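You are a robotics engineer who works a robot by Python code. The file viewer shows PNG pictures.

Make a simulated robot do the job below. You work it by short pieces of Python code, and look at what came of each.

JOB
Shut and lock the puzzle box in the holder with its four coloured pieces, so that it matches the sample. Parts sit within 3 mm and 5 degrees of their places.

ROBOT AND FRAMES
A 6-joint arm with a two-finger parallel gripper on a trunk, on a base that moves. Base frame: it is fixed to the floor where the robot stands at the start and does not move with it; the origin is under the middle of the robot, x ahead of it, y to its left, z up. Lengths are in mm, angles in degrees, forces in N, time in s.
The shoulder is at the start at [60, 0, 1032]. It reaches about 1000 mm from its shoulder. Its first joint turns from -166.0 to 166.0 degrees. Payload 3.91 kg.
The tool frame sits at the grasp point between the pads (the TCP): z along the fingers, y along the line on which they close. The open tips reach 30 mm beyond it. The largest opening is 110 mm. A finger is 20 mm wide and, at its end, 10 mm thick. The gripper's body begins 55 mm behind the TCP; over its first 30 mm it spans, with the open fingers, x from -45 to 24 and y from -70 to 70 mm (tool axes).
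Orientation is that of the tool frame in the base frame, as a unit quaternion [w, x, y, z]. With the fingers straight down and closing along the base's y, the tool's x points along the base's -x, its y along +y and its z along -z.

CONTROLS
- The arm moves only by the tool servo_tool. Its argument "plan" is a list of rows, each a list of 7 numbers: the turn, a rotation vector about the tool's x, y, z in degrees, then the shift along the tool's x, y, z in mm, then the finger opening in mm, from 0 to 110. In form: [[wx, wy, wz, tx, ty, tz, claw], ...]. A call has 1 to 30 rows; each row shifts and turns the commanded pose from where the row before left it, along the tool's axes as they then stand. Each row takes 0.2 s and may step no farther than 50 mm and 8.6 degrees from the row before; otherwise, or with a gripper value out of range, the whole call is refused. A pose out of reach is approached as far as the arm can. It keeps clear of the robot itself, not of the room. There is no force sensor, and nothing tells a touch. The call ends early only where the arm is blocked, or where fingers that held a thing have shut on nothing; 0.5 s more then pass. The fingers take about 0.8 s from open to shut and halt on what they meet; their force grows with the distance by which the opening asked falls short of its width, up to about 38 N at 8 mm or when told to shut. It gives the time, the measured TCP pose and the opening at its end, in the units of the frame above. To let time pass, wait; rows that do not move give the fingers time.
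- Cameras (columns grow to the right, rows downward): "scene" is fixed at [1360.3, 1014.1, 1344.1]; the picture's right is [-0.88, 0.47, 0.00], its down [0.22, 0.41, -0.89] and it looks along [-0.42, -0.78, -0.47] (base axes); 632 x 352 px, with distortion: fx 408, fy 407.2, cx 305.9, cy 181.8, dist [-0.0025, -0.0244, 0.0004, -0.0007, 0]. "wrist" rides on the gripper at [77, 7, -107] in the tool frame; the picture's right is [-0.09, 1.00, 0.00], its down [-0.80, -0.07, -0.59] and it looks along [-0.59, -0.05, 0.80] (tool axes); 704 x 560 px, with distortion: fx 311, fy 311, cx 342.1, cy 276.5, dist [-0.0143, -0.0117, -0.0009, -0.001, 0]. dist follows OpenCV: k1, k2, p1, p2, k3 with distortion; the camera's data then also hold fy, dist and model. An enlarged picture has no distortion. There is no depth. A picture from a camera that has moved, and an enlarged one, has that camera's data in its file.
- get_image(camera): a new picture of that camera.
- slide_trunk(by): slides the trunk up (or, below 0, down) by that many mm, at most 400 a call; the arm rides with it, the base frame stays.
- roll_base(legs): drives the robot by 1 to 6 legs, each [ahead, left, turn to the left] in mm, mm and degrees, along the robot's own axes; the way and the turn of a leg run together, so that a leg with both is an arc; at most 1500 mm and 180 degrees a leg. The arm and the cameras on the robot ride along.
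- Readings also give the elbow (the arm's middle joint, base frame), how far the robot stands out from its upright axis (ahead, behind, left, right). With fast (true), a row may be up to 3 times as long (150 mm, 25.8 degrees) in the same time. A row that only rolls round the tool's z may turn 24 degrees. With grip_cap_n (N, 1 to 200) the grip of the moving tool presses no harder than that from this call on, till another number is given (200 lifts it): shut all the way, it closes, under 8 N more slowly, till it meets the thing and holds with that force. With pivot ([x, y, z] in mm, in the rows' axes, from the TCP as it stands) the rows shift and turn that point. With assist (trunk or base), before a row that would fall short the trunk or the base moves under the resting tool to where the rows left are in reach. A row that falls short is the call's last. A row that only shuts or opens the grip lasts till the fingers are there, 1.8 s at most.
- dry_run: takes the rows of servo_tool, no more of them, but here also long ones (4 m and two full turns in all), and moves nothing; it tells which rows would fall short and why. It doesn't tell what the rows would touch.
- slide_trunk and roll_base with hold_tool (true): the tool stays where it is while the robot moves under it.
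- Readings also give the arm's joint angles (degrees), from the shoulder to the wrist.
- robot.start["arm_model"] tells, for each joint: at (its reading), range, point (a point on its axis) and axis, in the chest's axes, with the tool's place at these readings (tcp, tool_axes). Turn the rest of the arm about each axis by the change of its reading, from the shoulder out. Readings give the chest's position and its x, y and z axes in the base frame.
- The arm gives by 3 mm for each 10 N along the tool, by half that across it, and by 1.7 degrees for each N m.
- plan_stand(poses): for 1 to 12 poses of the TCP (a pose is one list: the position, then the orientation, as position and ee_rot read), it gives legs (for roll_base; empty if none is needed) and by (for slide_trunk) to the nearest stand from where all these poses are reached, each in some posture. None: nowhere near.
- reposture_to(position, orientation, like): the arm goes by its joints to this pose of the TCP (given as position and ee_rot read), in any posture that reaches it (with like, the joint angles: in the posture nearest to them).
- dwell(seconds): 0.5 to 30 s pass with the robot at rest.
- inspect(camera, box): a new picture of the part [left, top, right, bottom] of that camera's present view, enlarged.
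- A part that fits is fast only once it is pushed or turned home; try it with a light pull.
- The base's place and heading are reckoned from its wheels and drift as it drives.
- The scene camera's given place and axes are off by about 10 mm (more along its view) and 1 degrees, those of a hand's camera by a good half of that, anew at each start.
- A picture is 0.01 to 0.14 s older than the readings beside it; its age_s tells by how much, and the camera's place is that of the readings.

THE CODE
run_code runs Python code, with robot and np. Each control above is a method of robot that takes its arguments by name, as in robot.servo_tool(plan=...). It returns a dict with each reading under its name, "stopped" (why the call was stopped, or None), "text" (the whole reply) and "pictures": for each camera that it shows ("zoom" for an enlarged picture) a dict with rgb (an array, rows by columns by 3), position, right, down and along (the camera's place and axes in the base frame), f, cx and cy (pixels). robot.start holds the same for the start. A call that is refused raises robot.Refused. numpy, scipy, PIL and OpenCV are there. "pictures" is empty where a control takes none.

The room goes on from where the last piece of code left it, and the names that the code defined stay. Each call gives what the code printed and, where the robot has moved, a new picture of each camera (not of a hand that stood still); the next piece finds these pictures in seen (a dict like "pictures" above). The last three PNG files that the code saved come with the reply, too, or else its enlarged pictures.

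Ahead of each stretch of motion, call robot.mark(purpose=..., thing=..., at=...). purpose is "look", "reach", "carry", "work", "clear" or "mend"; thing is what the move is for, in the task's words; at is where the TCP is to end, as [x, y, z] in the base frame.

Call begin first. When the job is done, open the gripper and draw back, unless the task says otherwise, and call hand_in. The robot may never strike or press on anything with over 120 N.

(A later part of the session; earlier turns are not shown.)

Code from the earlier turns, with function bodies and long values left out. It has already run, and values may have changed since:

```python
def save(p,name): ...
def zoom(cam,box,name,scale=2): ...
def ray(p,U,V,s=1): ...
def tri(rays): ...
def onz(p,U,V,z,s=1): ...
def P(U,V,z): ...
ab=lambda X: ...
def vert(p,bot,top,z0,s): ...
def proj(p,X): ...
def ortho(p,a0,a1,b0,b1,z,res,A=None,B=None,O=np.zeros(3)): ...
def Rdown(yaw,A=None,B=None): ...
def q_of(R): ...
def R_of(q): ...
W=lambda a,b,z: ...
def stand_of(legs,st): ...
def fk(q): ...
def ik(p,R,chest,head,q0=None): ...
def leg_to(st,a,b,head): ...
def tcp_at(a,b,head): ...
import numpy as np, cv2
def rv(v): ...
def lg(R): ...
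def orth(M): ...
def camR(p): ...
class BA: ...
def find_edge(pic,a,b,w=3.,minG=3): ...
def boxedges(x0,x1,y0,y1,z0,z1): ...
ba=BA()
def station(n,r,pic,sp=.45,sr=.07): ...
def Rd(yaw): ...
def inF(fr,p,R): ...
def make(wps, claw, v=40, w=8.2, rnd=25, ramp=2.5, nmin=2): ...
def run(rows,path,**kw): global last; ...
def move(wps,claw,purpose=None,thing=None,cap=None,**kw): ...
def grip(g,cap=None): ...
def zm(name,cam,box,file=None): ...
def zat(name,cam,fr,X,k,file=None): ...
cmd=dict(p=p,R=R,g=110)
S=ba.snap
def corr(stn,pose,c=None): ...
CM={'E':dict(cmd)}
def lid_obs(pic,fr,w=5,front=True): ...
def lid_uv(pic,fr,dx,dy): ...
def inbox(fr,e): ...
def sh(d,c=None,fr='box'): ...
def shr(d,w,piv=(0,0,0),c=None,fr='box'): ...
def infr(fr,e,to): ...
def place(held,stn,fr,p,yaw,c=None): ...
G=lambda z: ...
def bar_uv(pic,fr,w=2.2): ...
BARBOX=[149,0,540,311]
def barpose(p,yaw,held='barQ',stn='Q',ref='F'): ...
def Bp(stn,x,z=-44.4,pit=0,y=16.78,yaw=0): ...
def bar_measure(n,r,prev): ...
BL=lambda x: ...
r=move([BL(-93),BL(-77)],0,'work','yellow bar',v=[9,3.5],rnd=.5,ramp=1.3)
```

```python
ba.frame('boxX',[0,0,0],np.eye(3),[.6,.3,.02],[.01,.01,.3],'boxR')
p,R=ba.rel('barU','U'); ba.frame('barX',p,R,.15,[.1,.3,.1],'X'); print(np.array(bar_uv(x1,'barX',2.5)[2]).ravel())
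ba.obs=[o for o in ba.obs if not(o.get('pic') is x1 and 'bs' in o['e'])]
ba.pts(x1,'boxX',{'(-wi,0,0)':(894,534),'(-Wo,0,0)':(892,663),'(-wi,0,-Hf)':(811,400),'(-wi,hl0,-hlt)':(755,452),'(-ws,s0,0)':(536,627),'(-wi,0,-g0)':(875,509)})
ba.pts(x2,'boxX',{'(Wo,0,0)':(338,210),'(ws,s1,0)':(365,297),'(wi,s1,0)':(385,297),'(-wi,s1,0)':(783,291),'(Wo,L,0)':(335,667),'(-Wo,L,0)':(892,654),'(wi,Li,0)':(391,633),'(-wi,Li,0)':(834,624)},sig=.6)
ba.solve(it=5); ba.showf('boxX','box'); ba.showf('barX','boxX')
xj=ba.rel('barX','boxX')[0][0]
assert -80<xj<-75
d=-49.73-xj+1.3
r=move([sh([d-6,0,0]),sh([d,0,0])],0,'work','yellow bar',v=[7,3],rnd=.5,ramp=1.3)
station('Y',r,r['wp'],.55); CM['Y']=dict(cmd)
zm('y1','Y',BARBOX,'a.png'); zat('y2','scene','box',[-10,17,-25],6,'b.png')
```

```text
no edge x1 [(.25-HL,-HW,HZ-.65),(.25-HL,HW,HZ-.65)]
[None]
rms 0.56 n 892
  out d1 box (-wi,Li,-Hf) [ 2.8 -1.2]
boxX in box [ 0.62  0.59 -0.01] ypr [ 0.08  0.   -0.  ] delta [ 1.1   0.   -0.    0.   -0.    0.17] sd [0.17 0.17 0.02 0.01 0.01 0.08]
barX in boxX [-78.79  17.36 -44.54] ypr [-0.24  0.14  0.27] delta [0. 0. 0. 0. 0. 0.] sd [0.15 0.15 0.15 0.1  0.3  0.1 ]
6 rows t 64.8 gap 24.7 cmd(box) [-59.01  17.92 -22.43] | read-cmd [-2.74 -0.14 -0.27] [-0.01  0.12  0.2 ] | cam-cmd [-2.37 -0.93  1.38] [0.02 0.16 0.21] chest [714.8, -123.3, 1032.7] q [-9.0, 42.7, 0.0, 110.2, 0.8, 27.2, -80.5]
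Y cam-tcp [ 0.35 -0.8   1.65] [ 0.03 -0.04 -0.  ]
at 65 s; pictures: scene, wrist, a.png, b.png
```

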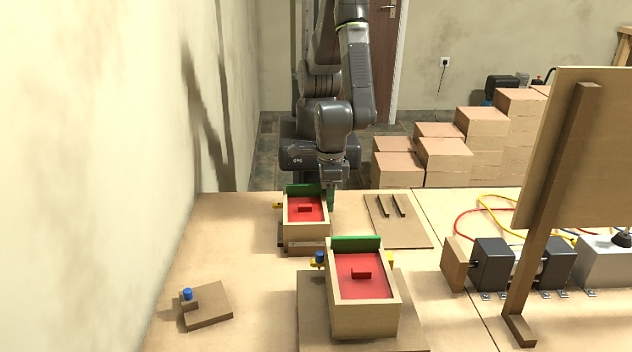

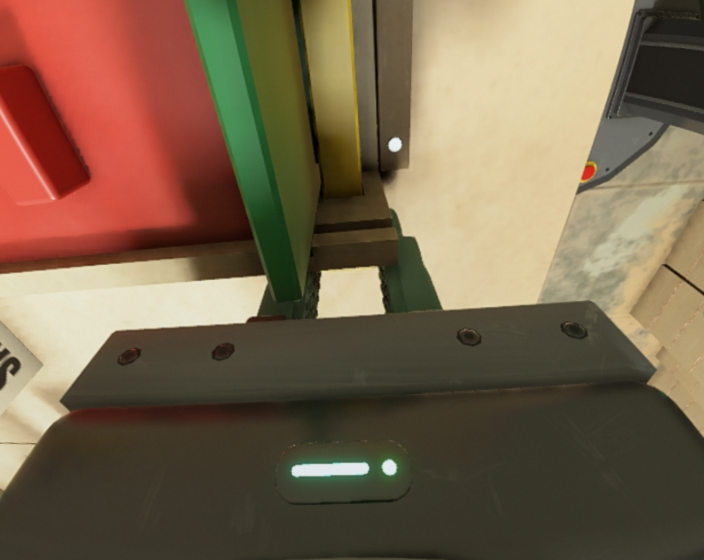

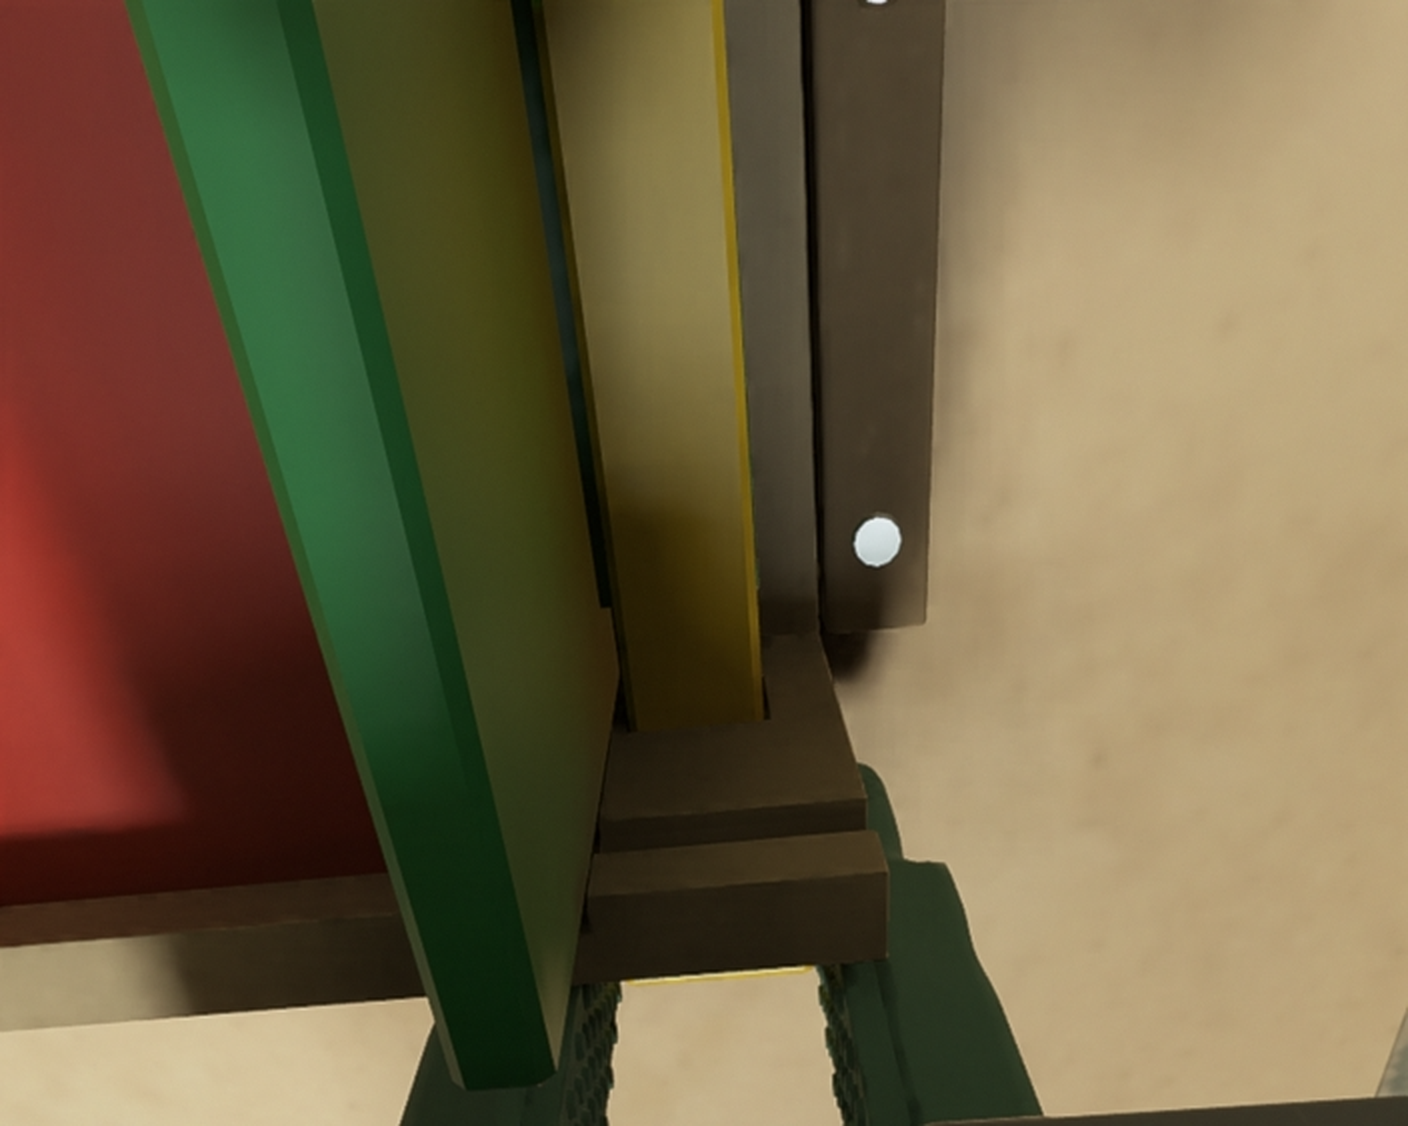

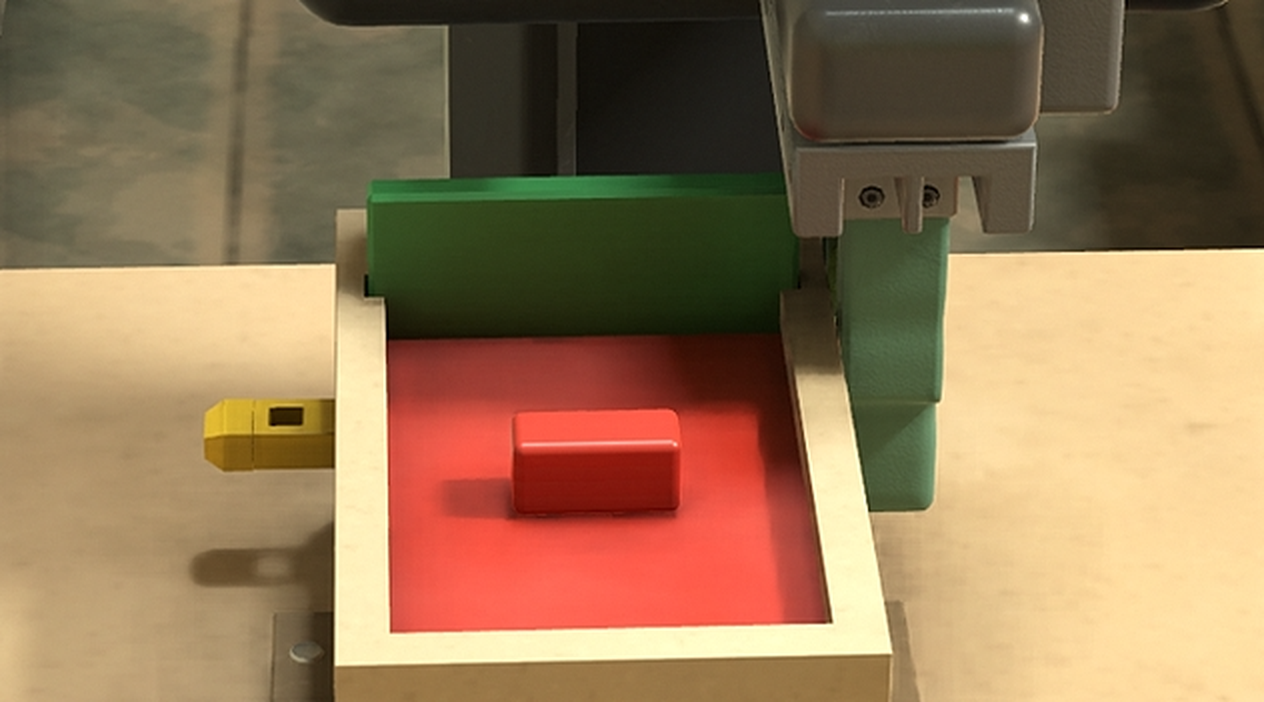

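```python
ba.frame('boxY',[0,0,0],np.eye(3),[.4,.2,.02],[.01,.01,.2],'boxX')
ba.pts(y1,'boxY',{'(-wi,0,0)':(888,870),'(-Wo,0,0)':(887,960),'(-wi,0,-Hf)':(819,632),'(-wi,hl0,-hlt)':(770,719),'(-wi,0,-g0)':(876,830)})
ba.pts(y2,'boxY',{'(Wo,0,0)':(337,210),'(ws,s1,0)':(364,297),'(wi,s1,0)':(384,297),'(-wi,s1,0)':(782,291),'(Wo,L,0)':(334,667),'(-Wo,L,0)':(891,654),'(wi,Li,0)':(390,633),'(-wi,Li,0)':(833,624)},sig=.6)
ba.solve(it=5); ba.showf('boxY','box'); ba.showf('blk','box'); ba.show('kb')
hs=np.array([ba.hit(y2,*uv,'boxY',2,-40.1) for uv in [(268,408),(303,407),(303,425),(268,426)]]); print(hs,hs.mean(0),'tip',ba.hit(y2,204,447,'boxY',1,20.5))
ba.frame('pin0',[0,0,0],np.eye(3),[1,1,.05],.02,'blk'); ba.pars(1,pr=8,pH=19)
def ring(r,z,n=24): return '['+','.join(f'(({r})*{np.cos(t):.4f},({r})*{np.sin(t):.4f},{z})' for t in np.linspace(0,2*np.pi,n+1))+']'
def blue_outline(pic,roi=None):
    im=np.asarray(pic['rgb']).astype(float); m=cv2.resize(im[...,2]-im[...,0],None,fx=4,fy=4,interpolation=cv2.INTER_CUBIC)>8
    c=max(cv2.findContours(m.astype(np.uint8),cv2.RETR_EXTERNAL,cv2.CHAIN_APPROX_NONE)[0],key=cv2.contourArea)[:,0]
    return (c+.5)/4-.5
def pin_sil(pic,fr,angs,sig=1.):
    c=blue_outline(pic); D=np.stack([np.cos(np.radians(angs)),np.sin(np.radians(angs))],1); sup=(c@D.T).max(0)
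    t=np.linspace(0,2*np.pi,72,endpoint=False); U=np.stack([np.cos(t),np.sin(t),0*t],1)
    def fn(s,x,ch):
        e=1.6; X=np.vstack([U*(x['pr']-e+e*np.cos(a))+[0,0,z] for a in np.radians([0,30,60,90]) for z in (e-e*np.sin(a),x['pH']-e+e*np.sin(a))])
        return ((s.proj(pic,fr,X,x,ch)@D.T).max(0)-sup)/sig
    cm=pic['cam']; ba.obs.append(dict(k='f',fn=fn,deps=ba.chain(fr)+ba.chain(cm)+([] if cm=='scene' else ba.chain('he'))+['pr','pH'],tag='pin',fr=fr,e='sil '+pic['name']))
pin_sil(p4,'pin0',np.arange(0,360,30),1.5); pin_sil(m5,'pin0',np.arange(0,360,30),.8)
ba.solve(it=5); ba.showf('pin0','box'); ba.showf('pin0','blk'); ba.show('pr pH')
pp=ba.rel('pin0','box')[0]
print(ik(*inF('box',pp+[3,0,33],180),np.array(last['chest position']),63.2))
```

```text
rms 0.56 n 918
  out d1 box (-wi,Li,-Hf) [ 2.8 -1.2]
boxY in box [ 0.87  0.57 -0.01] ypr [ 0.1  0.  -0. ] delta [ 0.22 -0.01 -0.   -0.    0.    0.01] sd [0.17 0.14 0.02 0.01 0.01 0.08]
blk in box [219.06 331.34 -39.22] ypr [-68.84   0.    -0.  ] delta [-1.23  0.54  0.78 -0.    0.   -0.14] sd [0.35 0.35 0.28 0.02 0.02 0.18]
kb=13.85±0.05
[[ 64.85  12.94 -40.1 ]
 [ 57.54  12.8  -40.1 ]
 [ 57.48  19.92 -40.1 ]
 [ 64.74  20.06 -40.1 ]] [ 61.15  16.43 -40.1 ] tip [ 78.16  20.5  -44.67]
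rms 0.59 n 942
  out d1 box (-wi,Li,-Hf) [ 2.9 -1.2]
  out None pin0 sil p4 [-0.8 -0.5  1.   0.4  0.2 -0.2 -0.3 -0.1  0.   5.4 -0.4 -0.9]
pin0 in box [218.89 331.21 -39.5 ] ypr [-68.84   0.    -0.  ] delta [ 0.1  -0.35 -0.02 -0.    0.   -0.  ] sd [0.07 0.1  0.05 0.02 0.02 0.02]
pin0 in blk [ 0.1  -0.35 -0.02] ypr [-0.  0. -0.] delta [ 0.1  -0.35 -0.02 -0.    0.   -0.  ] sd [0.07 0.1  0.05 0.02 0.02 0.02]
pr=8.01±0.06, pH=18.45±0.25
(array([17.85, 76.28,  0.  , 26.8 , -0.01, 76.94, 72.79]), np.float64(1.8232076837150097e-13))
at 65 s; pictures: none, as the robot has not moved
```

```python
robot.mark(purpose='clear',thing='yellow bar',at=sh([-8,0,90])[0].round().tolist())
r=grip(40)
def pinT(z,yaw=180,dx=3): return corr('P',inF('box',pp+[dx,0,z],yaw),CM['P'])
wps=[sh([-6,0,22]),inF('box',[-70,20,82],-18),inF('box',[70,170,82],-100),pinT(100,-178,-4),pinT(62)]
kw=dict(v=[14,28,40,40,18],rnd=[8,20,60,25],w=8.5,ramp=2)
rows,path=make(wps,40,**kw)
body=np.array([[x,y,-60] for x in(-24,24) for y in(-60,60)]+[[-45,17,-80],[-45,-17,-80],[105,25,-110],[105,-20,-110]])
bp_,bR=ba.pose('box')
print(len(rows),max(((body@Q.T+q-bp_)@bR)[:,0].max() for q,Q in path))
print(np.array([bR.T@(q-bp_) for q,Q in path[:10]]))
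assert len(rows)<=30
r=move(wps,40,'reach','blue pin',**kw)
station('Z',r,r['wp'],.6); CM['Z']=dict(cmd)
zat('za','Z','pin0',[0,0,15],3,'a.png'); zm('zb','scene',[110,160,290,335],'b.png'); zat('zc','scene','box',[-10,17,-25],6,'c.png')
```

```text
1 rows t 65.6 gap 39.5 cmd(box) [-59.02  17.96 -22.44] | read-cmd [-0.82  0.29  0.63] [-0.09 -0.02  0.42] | cam-cmd [-1.03 -0.16  0.78] [-0.03  0.02  0.4 ] chest [714.8, -123.7, 1032.7] q [-8.9, 42.7, 0.0, 110.1, 0.6, 27.3, -80.8]
27 266.76448336931753
[[-60.82  17.96 -15.84]
 [-64.22  17.98  -2.6 ]
 [-66.13  18.41  17.86]
 [-67.78  19.09  45.15]
 [-68.22  21.02  72.05]
 [-58.18  32.65  81.9 ]
 [-44.05  47.81  82.  ]
 [-29.87  63.    82.  ]
 [-15.7   78.18  82.  ]
 [ -1.52  93.37  82.  ]]
27 rows t 71.9 gap 39.7 cmd(box) [222.11 331.42  21.91] | read-cmd [-1.37  0.6   0.46] [0.27 0.18 0.18] | cam-cmd [-1.56  0.63  0.93] [ 0.3  -0.02  0.17] chest [716.9, -123.7, 1032.0] q [17.7, 73.7, 0.0, 26.9, -0.2, 79.0, 72.8]
Z cam-tcp [-0.19  0.03  0.47] [-0.03 -0.2   0.01]
at 72 s; pictures: scene, wrist, a.png, b.png, c.png
```

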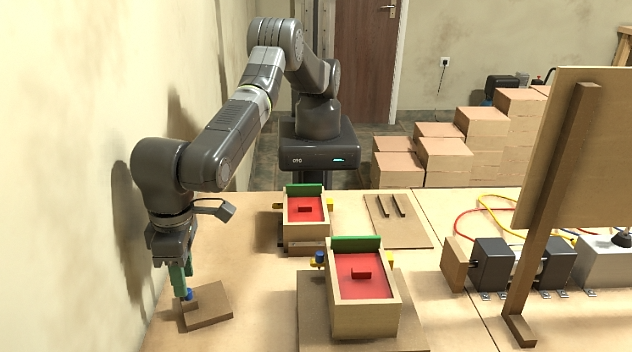

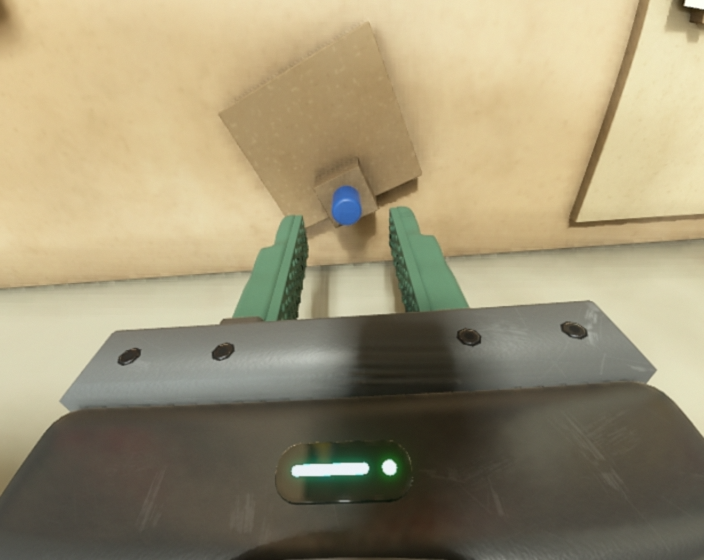

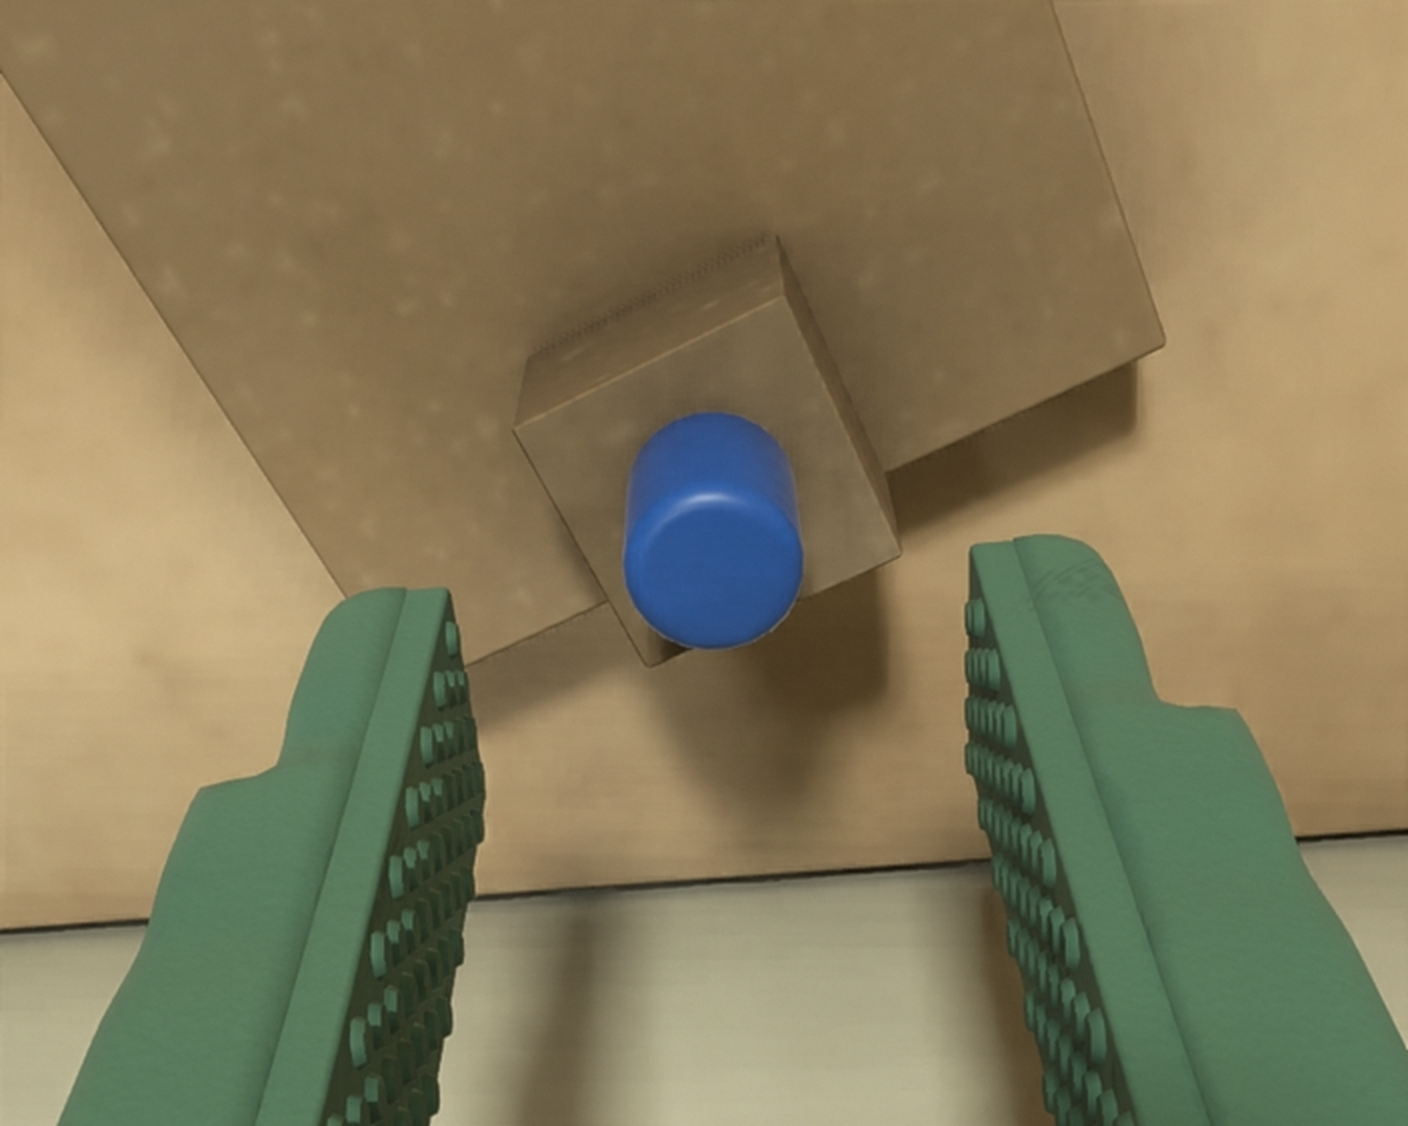

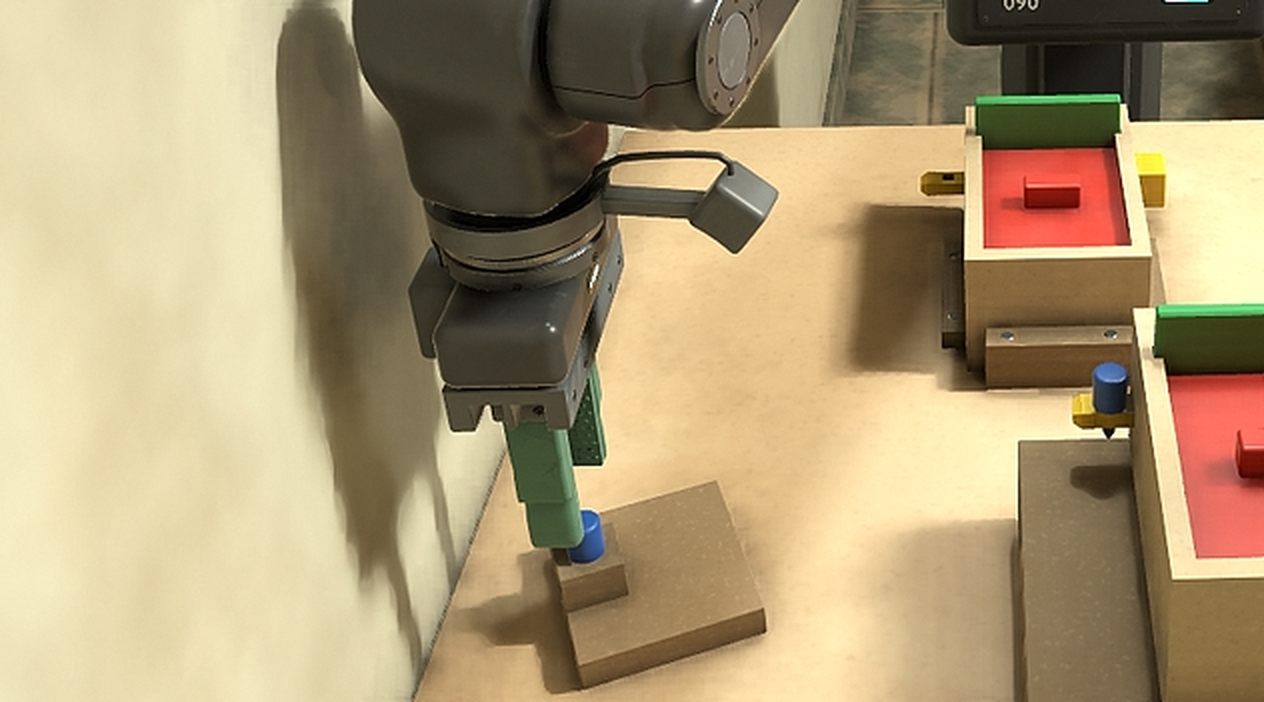

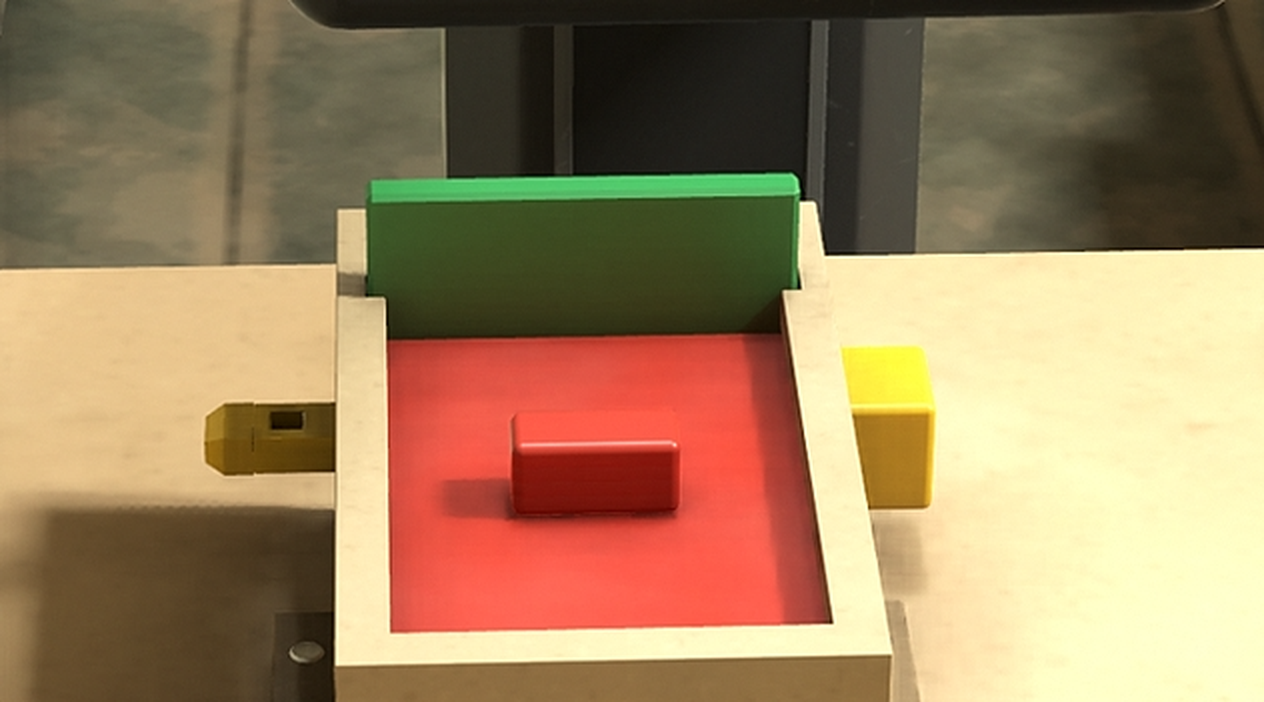

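```python
pin_sil(za,'pin0',np.arange(0,360,30),1.)
ba.pts(za,'blk',{'(kb,-kb,0)':(513,431),'(-kb,-kb,0)':(785,293),'(-kb,kb,0)':(902,554),'(kb,kb,0)':(649,668)})
ba.solve(it=5); ba.showf('pin0','box'); ba.showf('Z','box'); ba.show('pr pH')
pp=ba.rel('pin0','box')[0]
r=move([corr('Z',inF('box',pp+[2.8,0,33.3],180))],40,'reach','blue pin',v=12,ramp=1.5)
r=grip(0)
station('AA',r,r['wp'],.6); CM['AA']=dict(cmd)
zat('aa1','AA','AA',[3,0,30],4,'a.png'); zm('aa2','scene',[140,262,246,334],'b.png')
```

```text
rms 0.59 n 962
  out d1 box (-wi,Li,-Hf) [ 2.8 -1.3]
  out None pin0 sil p4 [-0.6 -0.3  1.1  0.5  0.3 -0.2 -0.3 -0.2 -0.1  5.3 -0.4 -0.9]
pin0 in box [218.84 331.27 -39.49] ypr [-68.73   0.    -0.  ] delta [ 0.07 -0.36 -0.02 -0.    0.    0.  ] sd [0.06 0.09 0.05 0.02 0.02 0.02]
Z in box [221.5  331.21  22.65] ypr [-179.79    0.24  179.84] delta [-0.68 -0.65 -0.01 -0.   -0.01  0.02] sd [0.35 0.33 0.46 0.07 0.07 0.07]
pr=8.01±0.05, pH=18.49±0.24
4 rows t 73.2 gap 39.7 cmd(box) [222.43 331.31  -6.9 ] | read-cmd [-1.65  0.8   1.69] [-0.24 -0.22  0.39] | cam-cmd [-1.42 -1.09  1.28] [-0.11 -0.14  0.33] chest [717.0, -123.7, 1032.0] q [17.7, 76.0, 0.0, 26.9, -0.3, 77.4, 72.9]
1 rows t 73.9 gap 14.5 cmd(box) [222.43 331.31  -6.9 ] | read-cmd [-2.01  0.84  1.29] [-0.18  0.03  0.27] | cam-cmd [-1.61 -1.01  0.92] [-0.16 -0.09  0.33] chest [717.0, -123.7, 1032.0] q [17.7, 76.0, 0.0, 26.8, -0.3, 77.5, 72.9]
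AA cam-tcp [ 0.35 -1.86 -0.38] [-0.02 -0.12 -0.05]
at 74 s; pictures: scene, wrist, a.png, b.png
```

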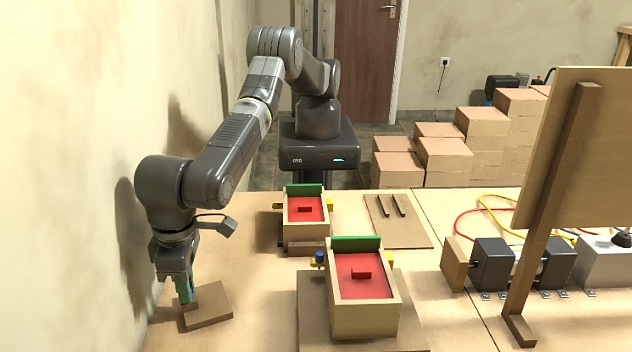

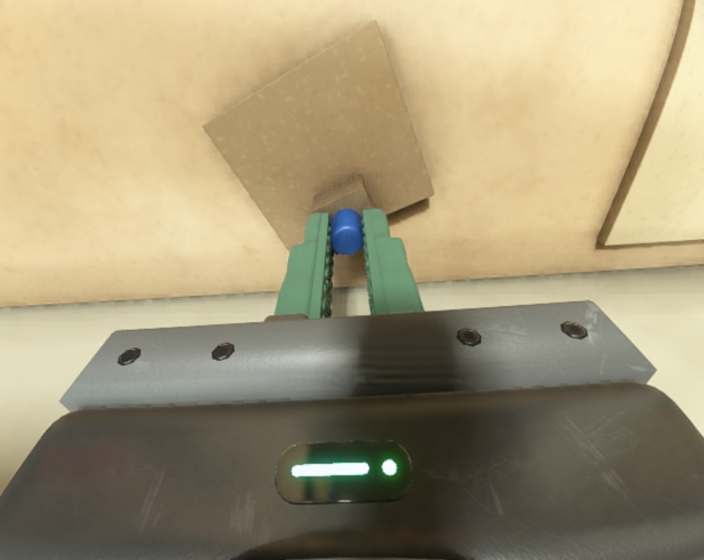

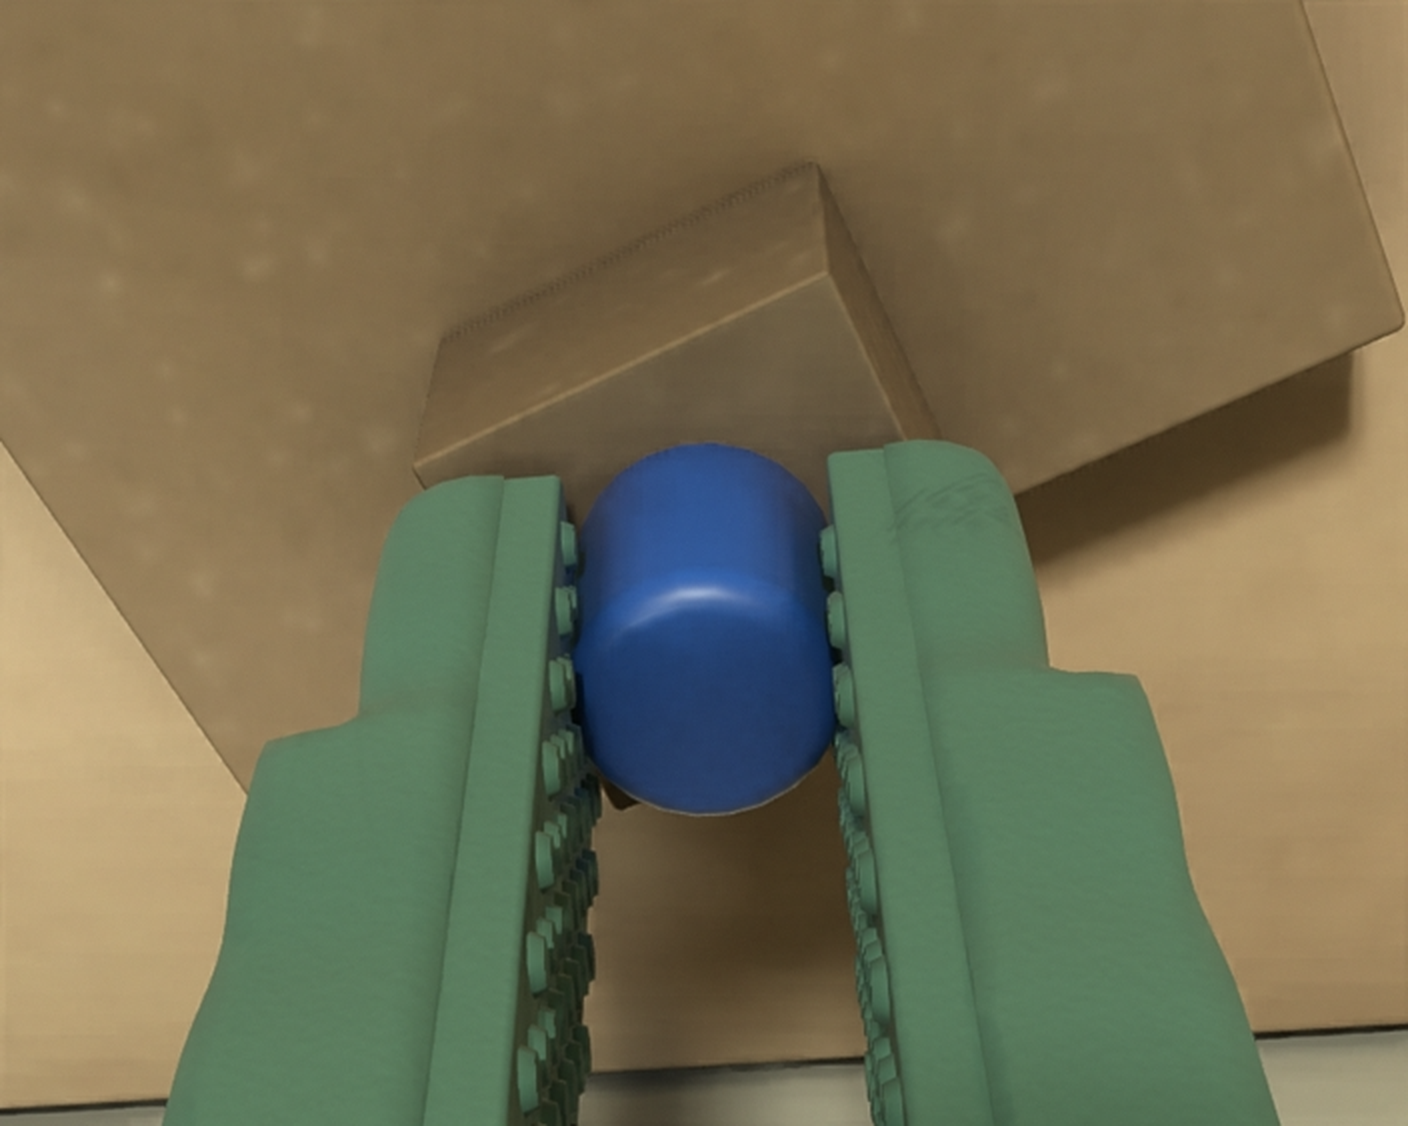

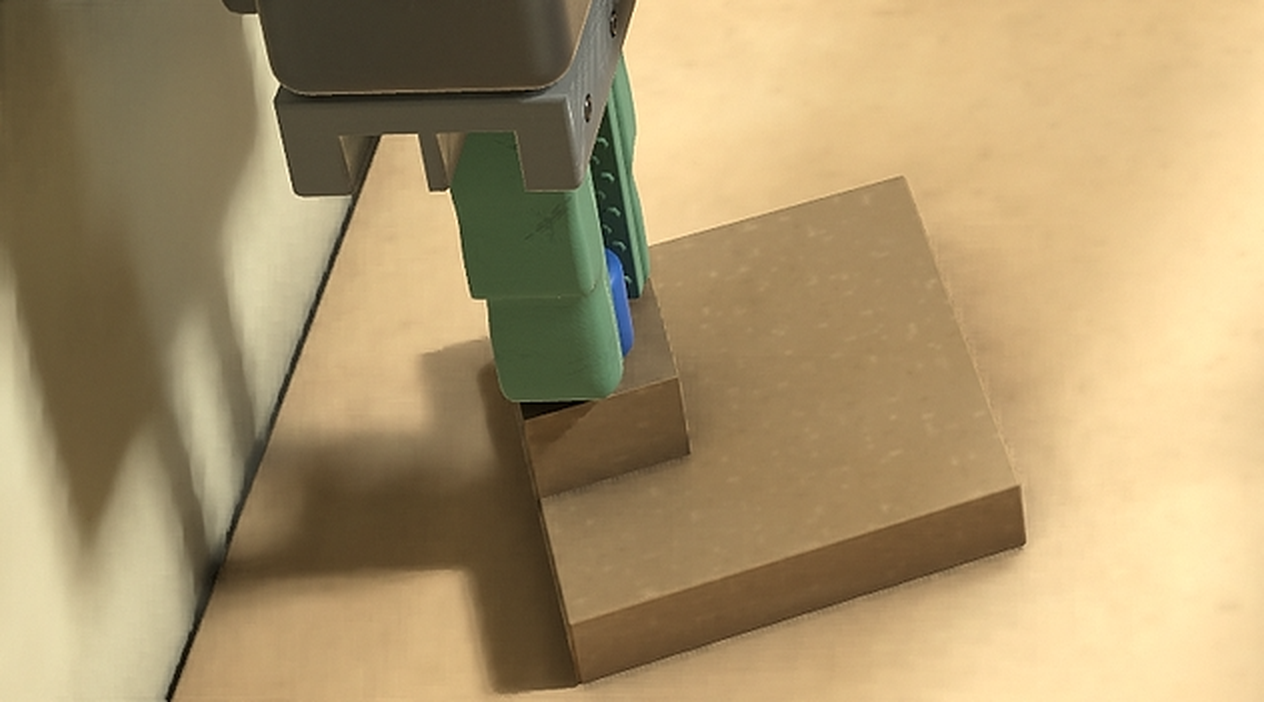

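```python
p,R=ba.rel('pin0','AA'); ba.frame('pinAA',p,R,.6,.4,'AA')
pin_sil(aa1,'pinAA',np.array([60,90,120,240,270,300]),1.)
ba.pts(aa1,'blk',{'(kb,-kb,0)':(411,468),'(-kb,-kb,0)':(828,271),'(kb,kb,0)':(620,812)})
ba.solve(it=4); ba.showf('pinAA','AA')
hp=ba.rel('pinAA','AA')[0]
def pinpose(p): 
    q,Q=inF('boxY',p,180); return corr('M',(q-Q@hp,Q),CM['M'])
wps=[sh([0,0,28]),sh([-3,-5,55]),pinpose([76,24,16]),pinpose([61.8,16.6,-14])]
r=move(wps,0,'carry','blue pin',v=[12,25,40,12],rnd=[3,18,18],ramp=2)
station('AB',r,r['wp'],.55); CM['AB']=dict(cmd)
zat('ab1','AB','AB',[3,0,30],3,'a.png'); zat('ab2','scene','box',[45,17,-25],6,'b.png')
```

```text
rms 0.59 n 974
  out d1 box (-wi,Li,-Hf) [ 2.8 -1.2]
  out None pin0 sil p4 [-0.5 -0.3  1.1  0.6  0.5 -0.1 -0.3 -0.2 -0.2  5.1 -0.5 -0.8]
pinAA in AA [ 2.04  0.02 33.54] ypr [-111.12   -0.51 -179.98] delta [ 0.21 -0.32  0.16 -0.07  0.05 -0.  ] sd [0.16 0.22 0.46 0.38 0.38 0.4 ]
17 rows t 78.3 gap 14.5 cmd(box) [64.3  17.95 18.64] | read-cmd [0.29 0.78 0.26] [-0.    0.09  0.16] | cam-cmd [0.14 0.05 1.15] [ 0.04 -0.01  0.27] chest [715.1, -123.0, 1031.6] q [9.5, 38.0, 0.0, 106.4, 0.1, 35.6, 80.9]
AB cam-tcp [-0.17 -0.72  0.89] [-0.05 -0.1  -0.11]
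at 78 s; pictures: scene, wrist, a.png, b.png
```

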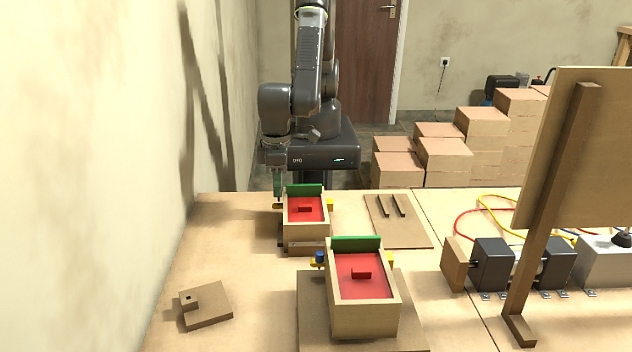

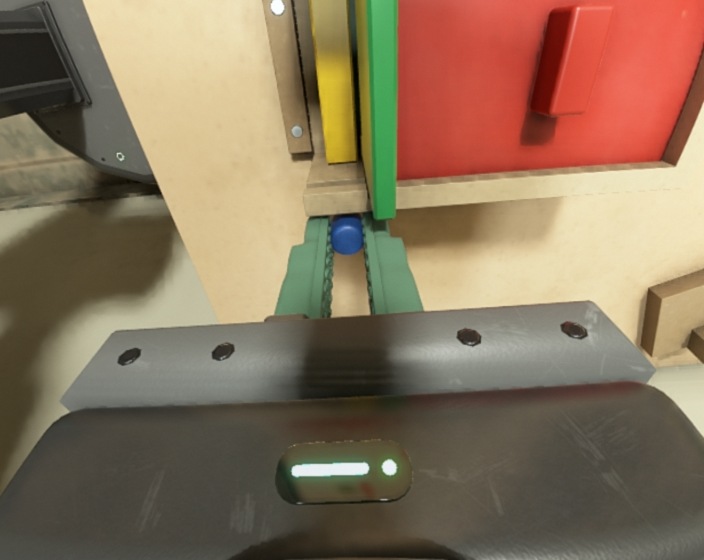

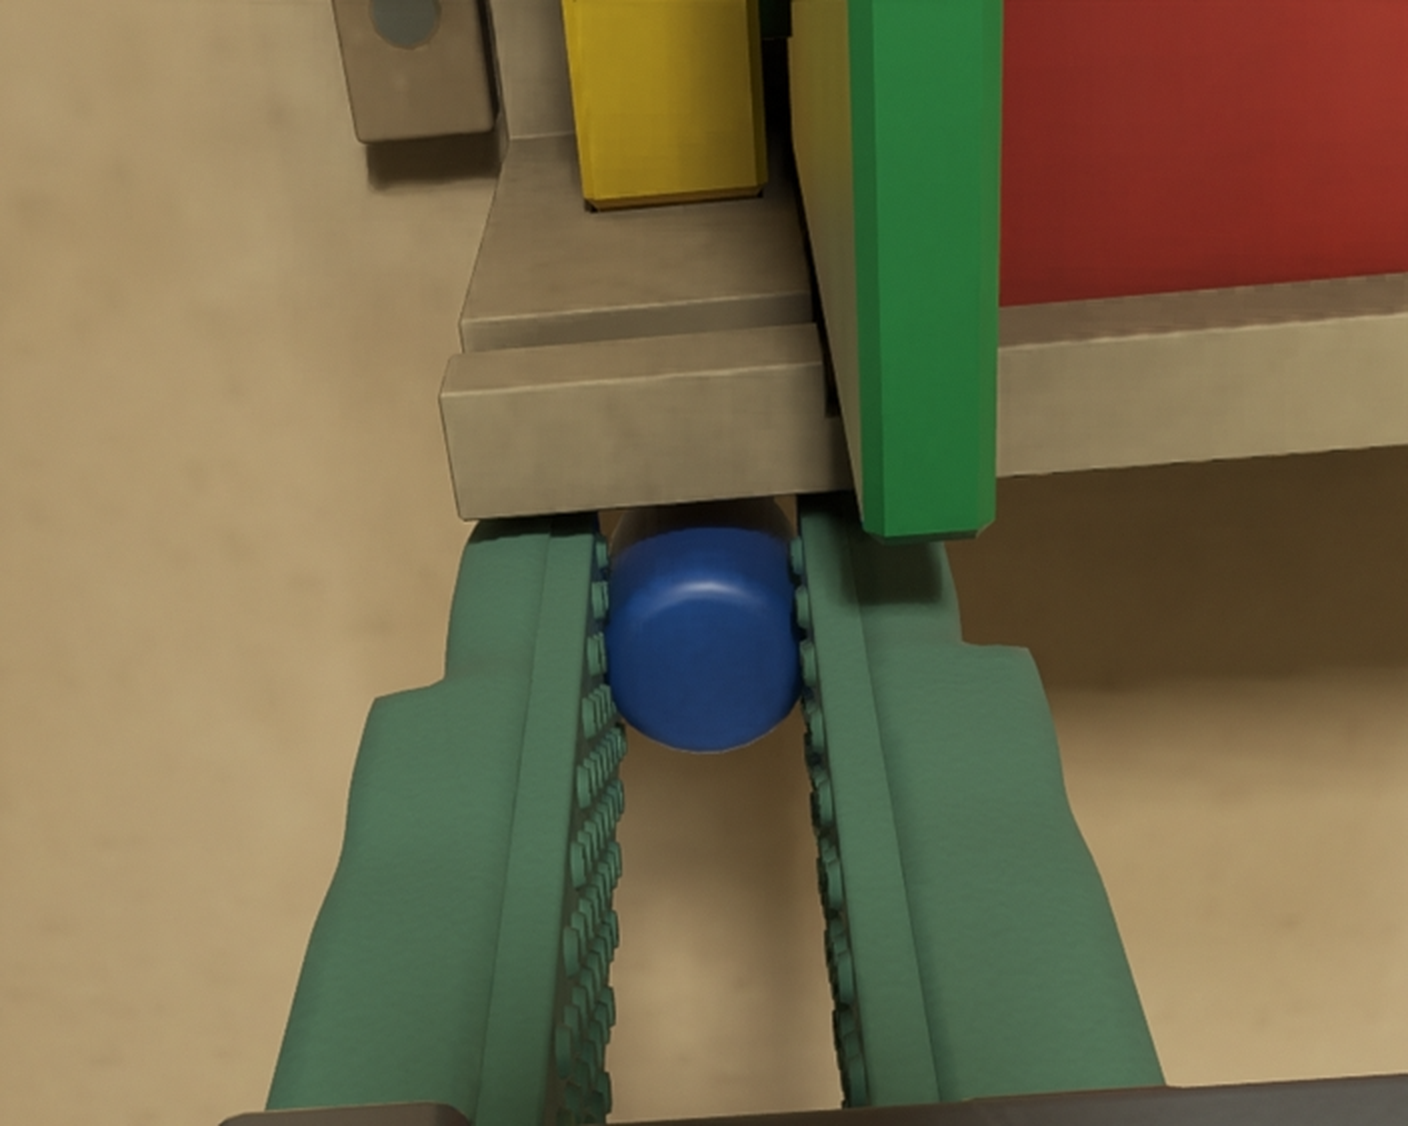

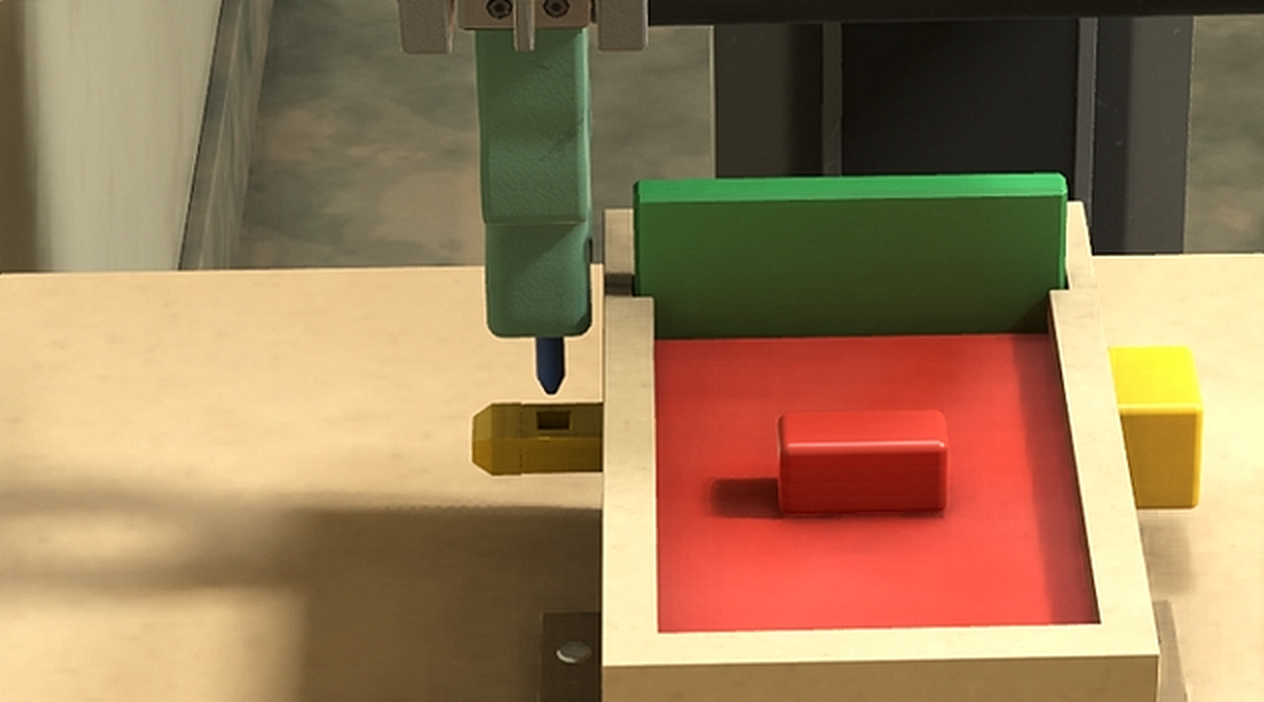

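```python
p,R=ba.rel('pinAA','AA'); ba.frame('pinAB',p,R,.2,.3,'AB')
pin_sil(ab1,'pinAB',np.array([45,60,90,120,135]),1.)
ba.pts(ab1,'boxY',{'(wi,0,0)':(439,396),'(Wo,0,0)':(458,521),'(wi,0,-g1)':(459,321),'(wi,0,-Hf)':(509,139),'(ws,s0,0)':(826,418),'(wi,hr0,-hrt)':(587,213),'(wi,hr1,-hrt)':(762,197)})
S(ab1,'boxY','[(Wo,0,0),(Wo,50,0)]',uv=[(998,476),(1404,443)])
ba.solve(it=4); ba.showf('pinAB','boxY'); ba.showf('AB','boxY')
print('tip model',infr('pinAB','(0,0,-21)','boxY'),'tip seen',ba.hit(ab2,551,395,'boxY',1,17))
hs=np.array([ba.hit(ab2,*uv,'boxY',2,-40.6) for uv in [(537,412),(571,411),(571,430),(537,431)]]); print('hole',hs.mean(0))
print('bar sides',ba.hit(ab1,583,198,'boxY',2,-39),ba.hit(ab1,768,182,'boxY',2,-39))
```

```text
rms 6.68 n 995
  out d1 box (-wi,Li,-Hf) [ 2.8 -1.3]
  out None pin0 sil p4 [-1.8 -1.   1.1  0.4  0.1 -0.5 -0.8 -0.7 -0.6  4.7 -1.6 -2.2]
  out None pinAB sil ab1 [-14.8  19.5  88.  128.1 138.7]
pinAB in boxY [ 61.23  17.21 -14.59] ypr [-68.82   0.5    0.1 ] delta [-0.02 -0.15 -0.09  0.08 -0.01  0.  ] sd [0.2  0.19 0.2  0.3  0.3  0.3 ]
AB in boxY [63.41 17.23 19.03] ypr [-179.94    0.    180.  ] delta [ 0.21 -0.35  0.28  0.   -0.03  0.01] sd [0.24 0.22 0.39 0.06 0.06 0.06]
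tip model [[ 61.2   17.4  -35.59]] tip seen [ 61.38  17.   -34.47]
hole [ 60.91  17.37 -40.6 ]
bar sides [ 38.46   8.85 -39.  ] [ 38.51  24.94 -39.  ]
at 78 s; pictures: none, as the robot has not moved
```

```python
ba.obs=[o for o in ba.obs if o.get('e')!='sil ab1']
r=move([sh([-.5,-.2,-3]),sh([-.5,-.2,-13]),sh([-.5,-.2,-27.3])],0,'work','blue pin',v=[2.5,3,4.5],rnd=.5,ramp=1.3)
station('AC',r,r['wp'],.55); CM['AC']=dict(cmd)
zat('ac1','AC','AC',[3,0,30],3,'a.png'); zat('ac2','scene','box',[45,17,-25],6,'b.png')
```

```text
9 rows t 80.3 gap 14.5 cmd(box) [63.77 17.71 -8.71] | read-cmd [0.04 0.25 1.66] [-0.11  0.06  0.16] | cam-cmd [-1.05  0.01  0.8 ] [0.1  0.02 0.13] chest [715.1, -122.9, 1031.7] q [9.4, 41.7, 0.0, 106.9, 0.1, 31.4, 81.0]
AC cam-tcp [-1.1  -0.22 -0.86] [-0.21 -0.04  0.03]
at 80 s; pictures: scene, wrist, a.png, b.png
```

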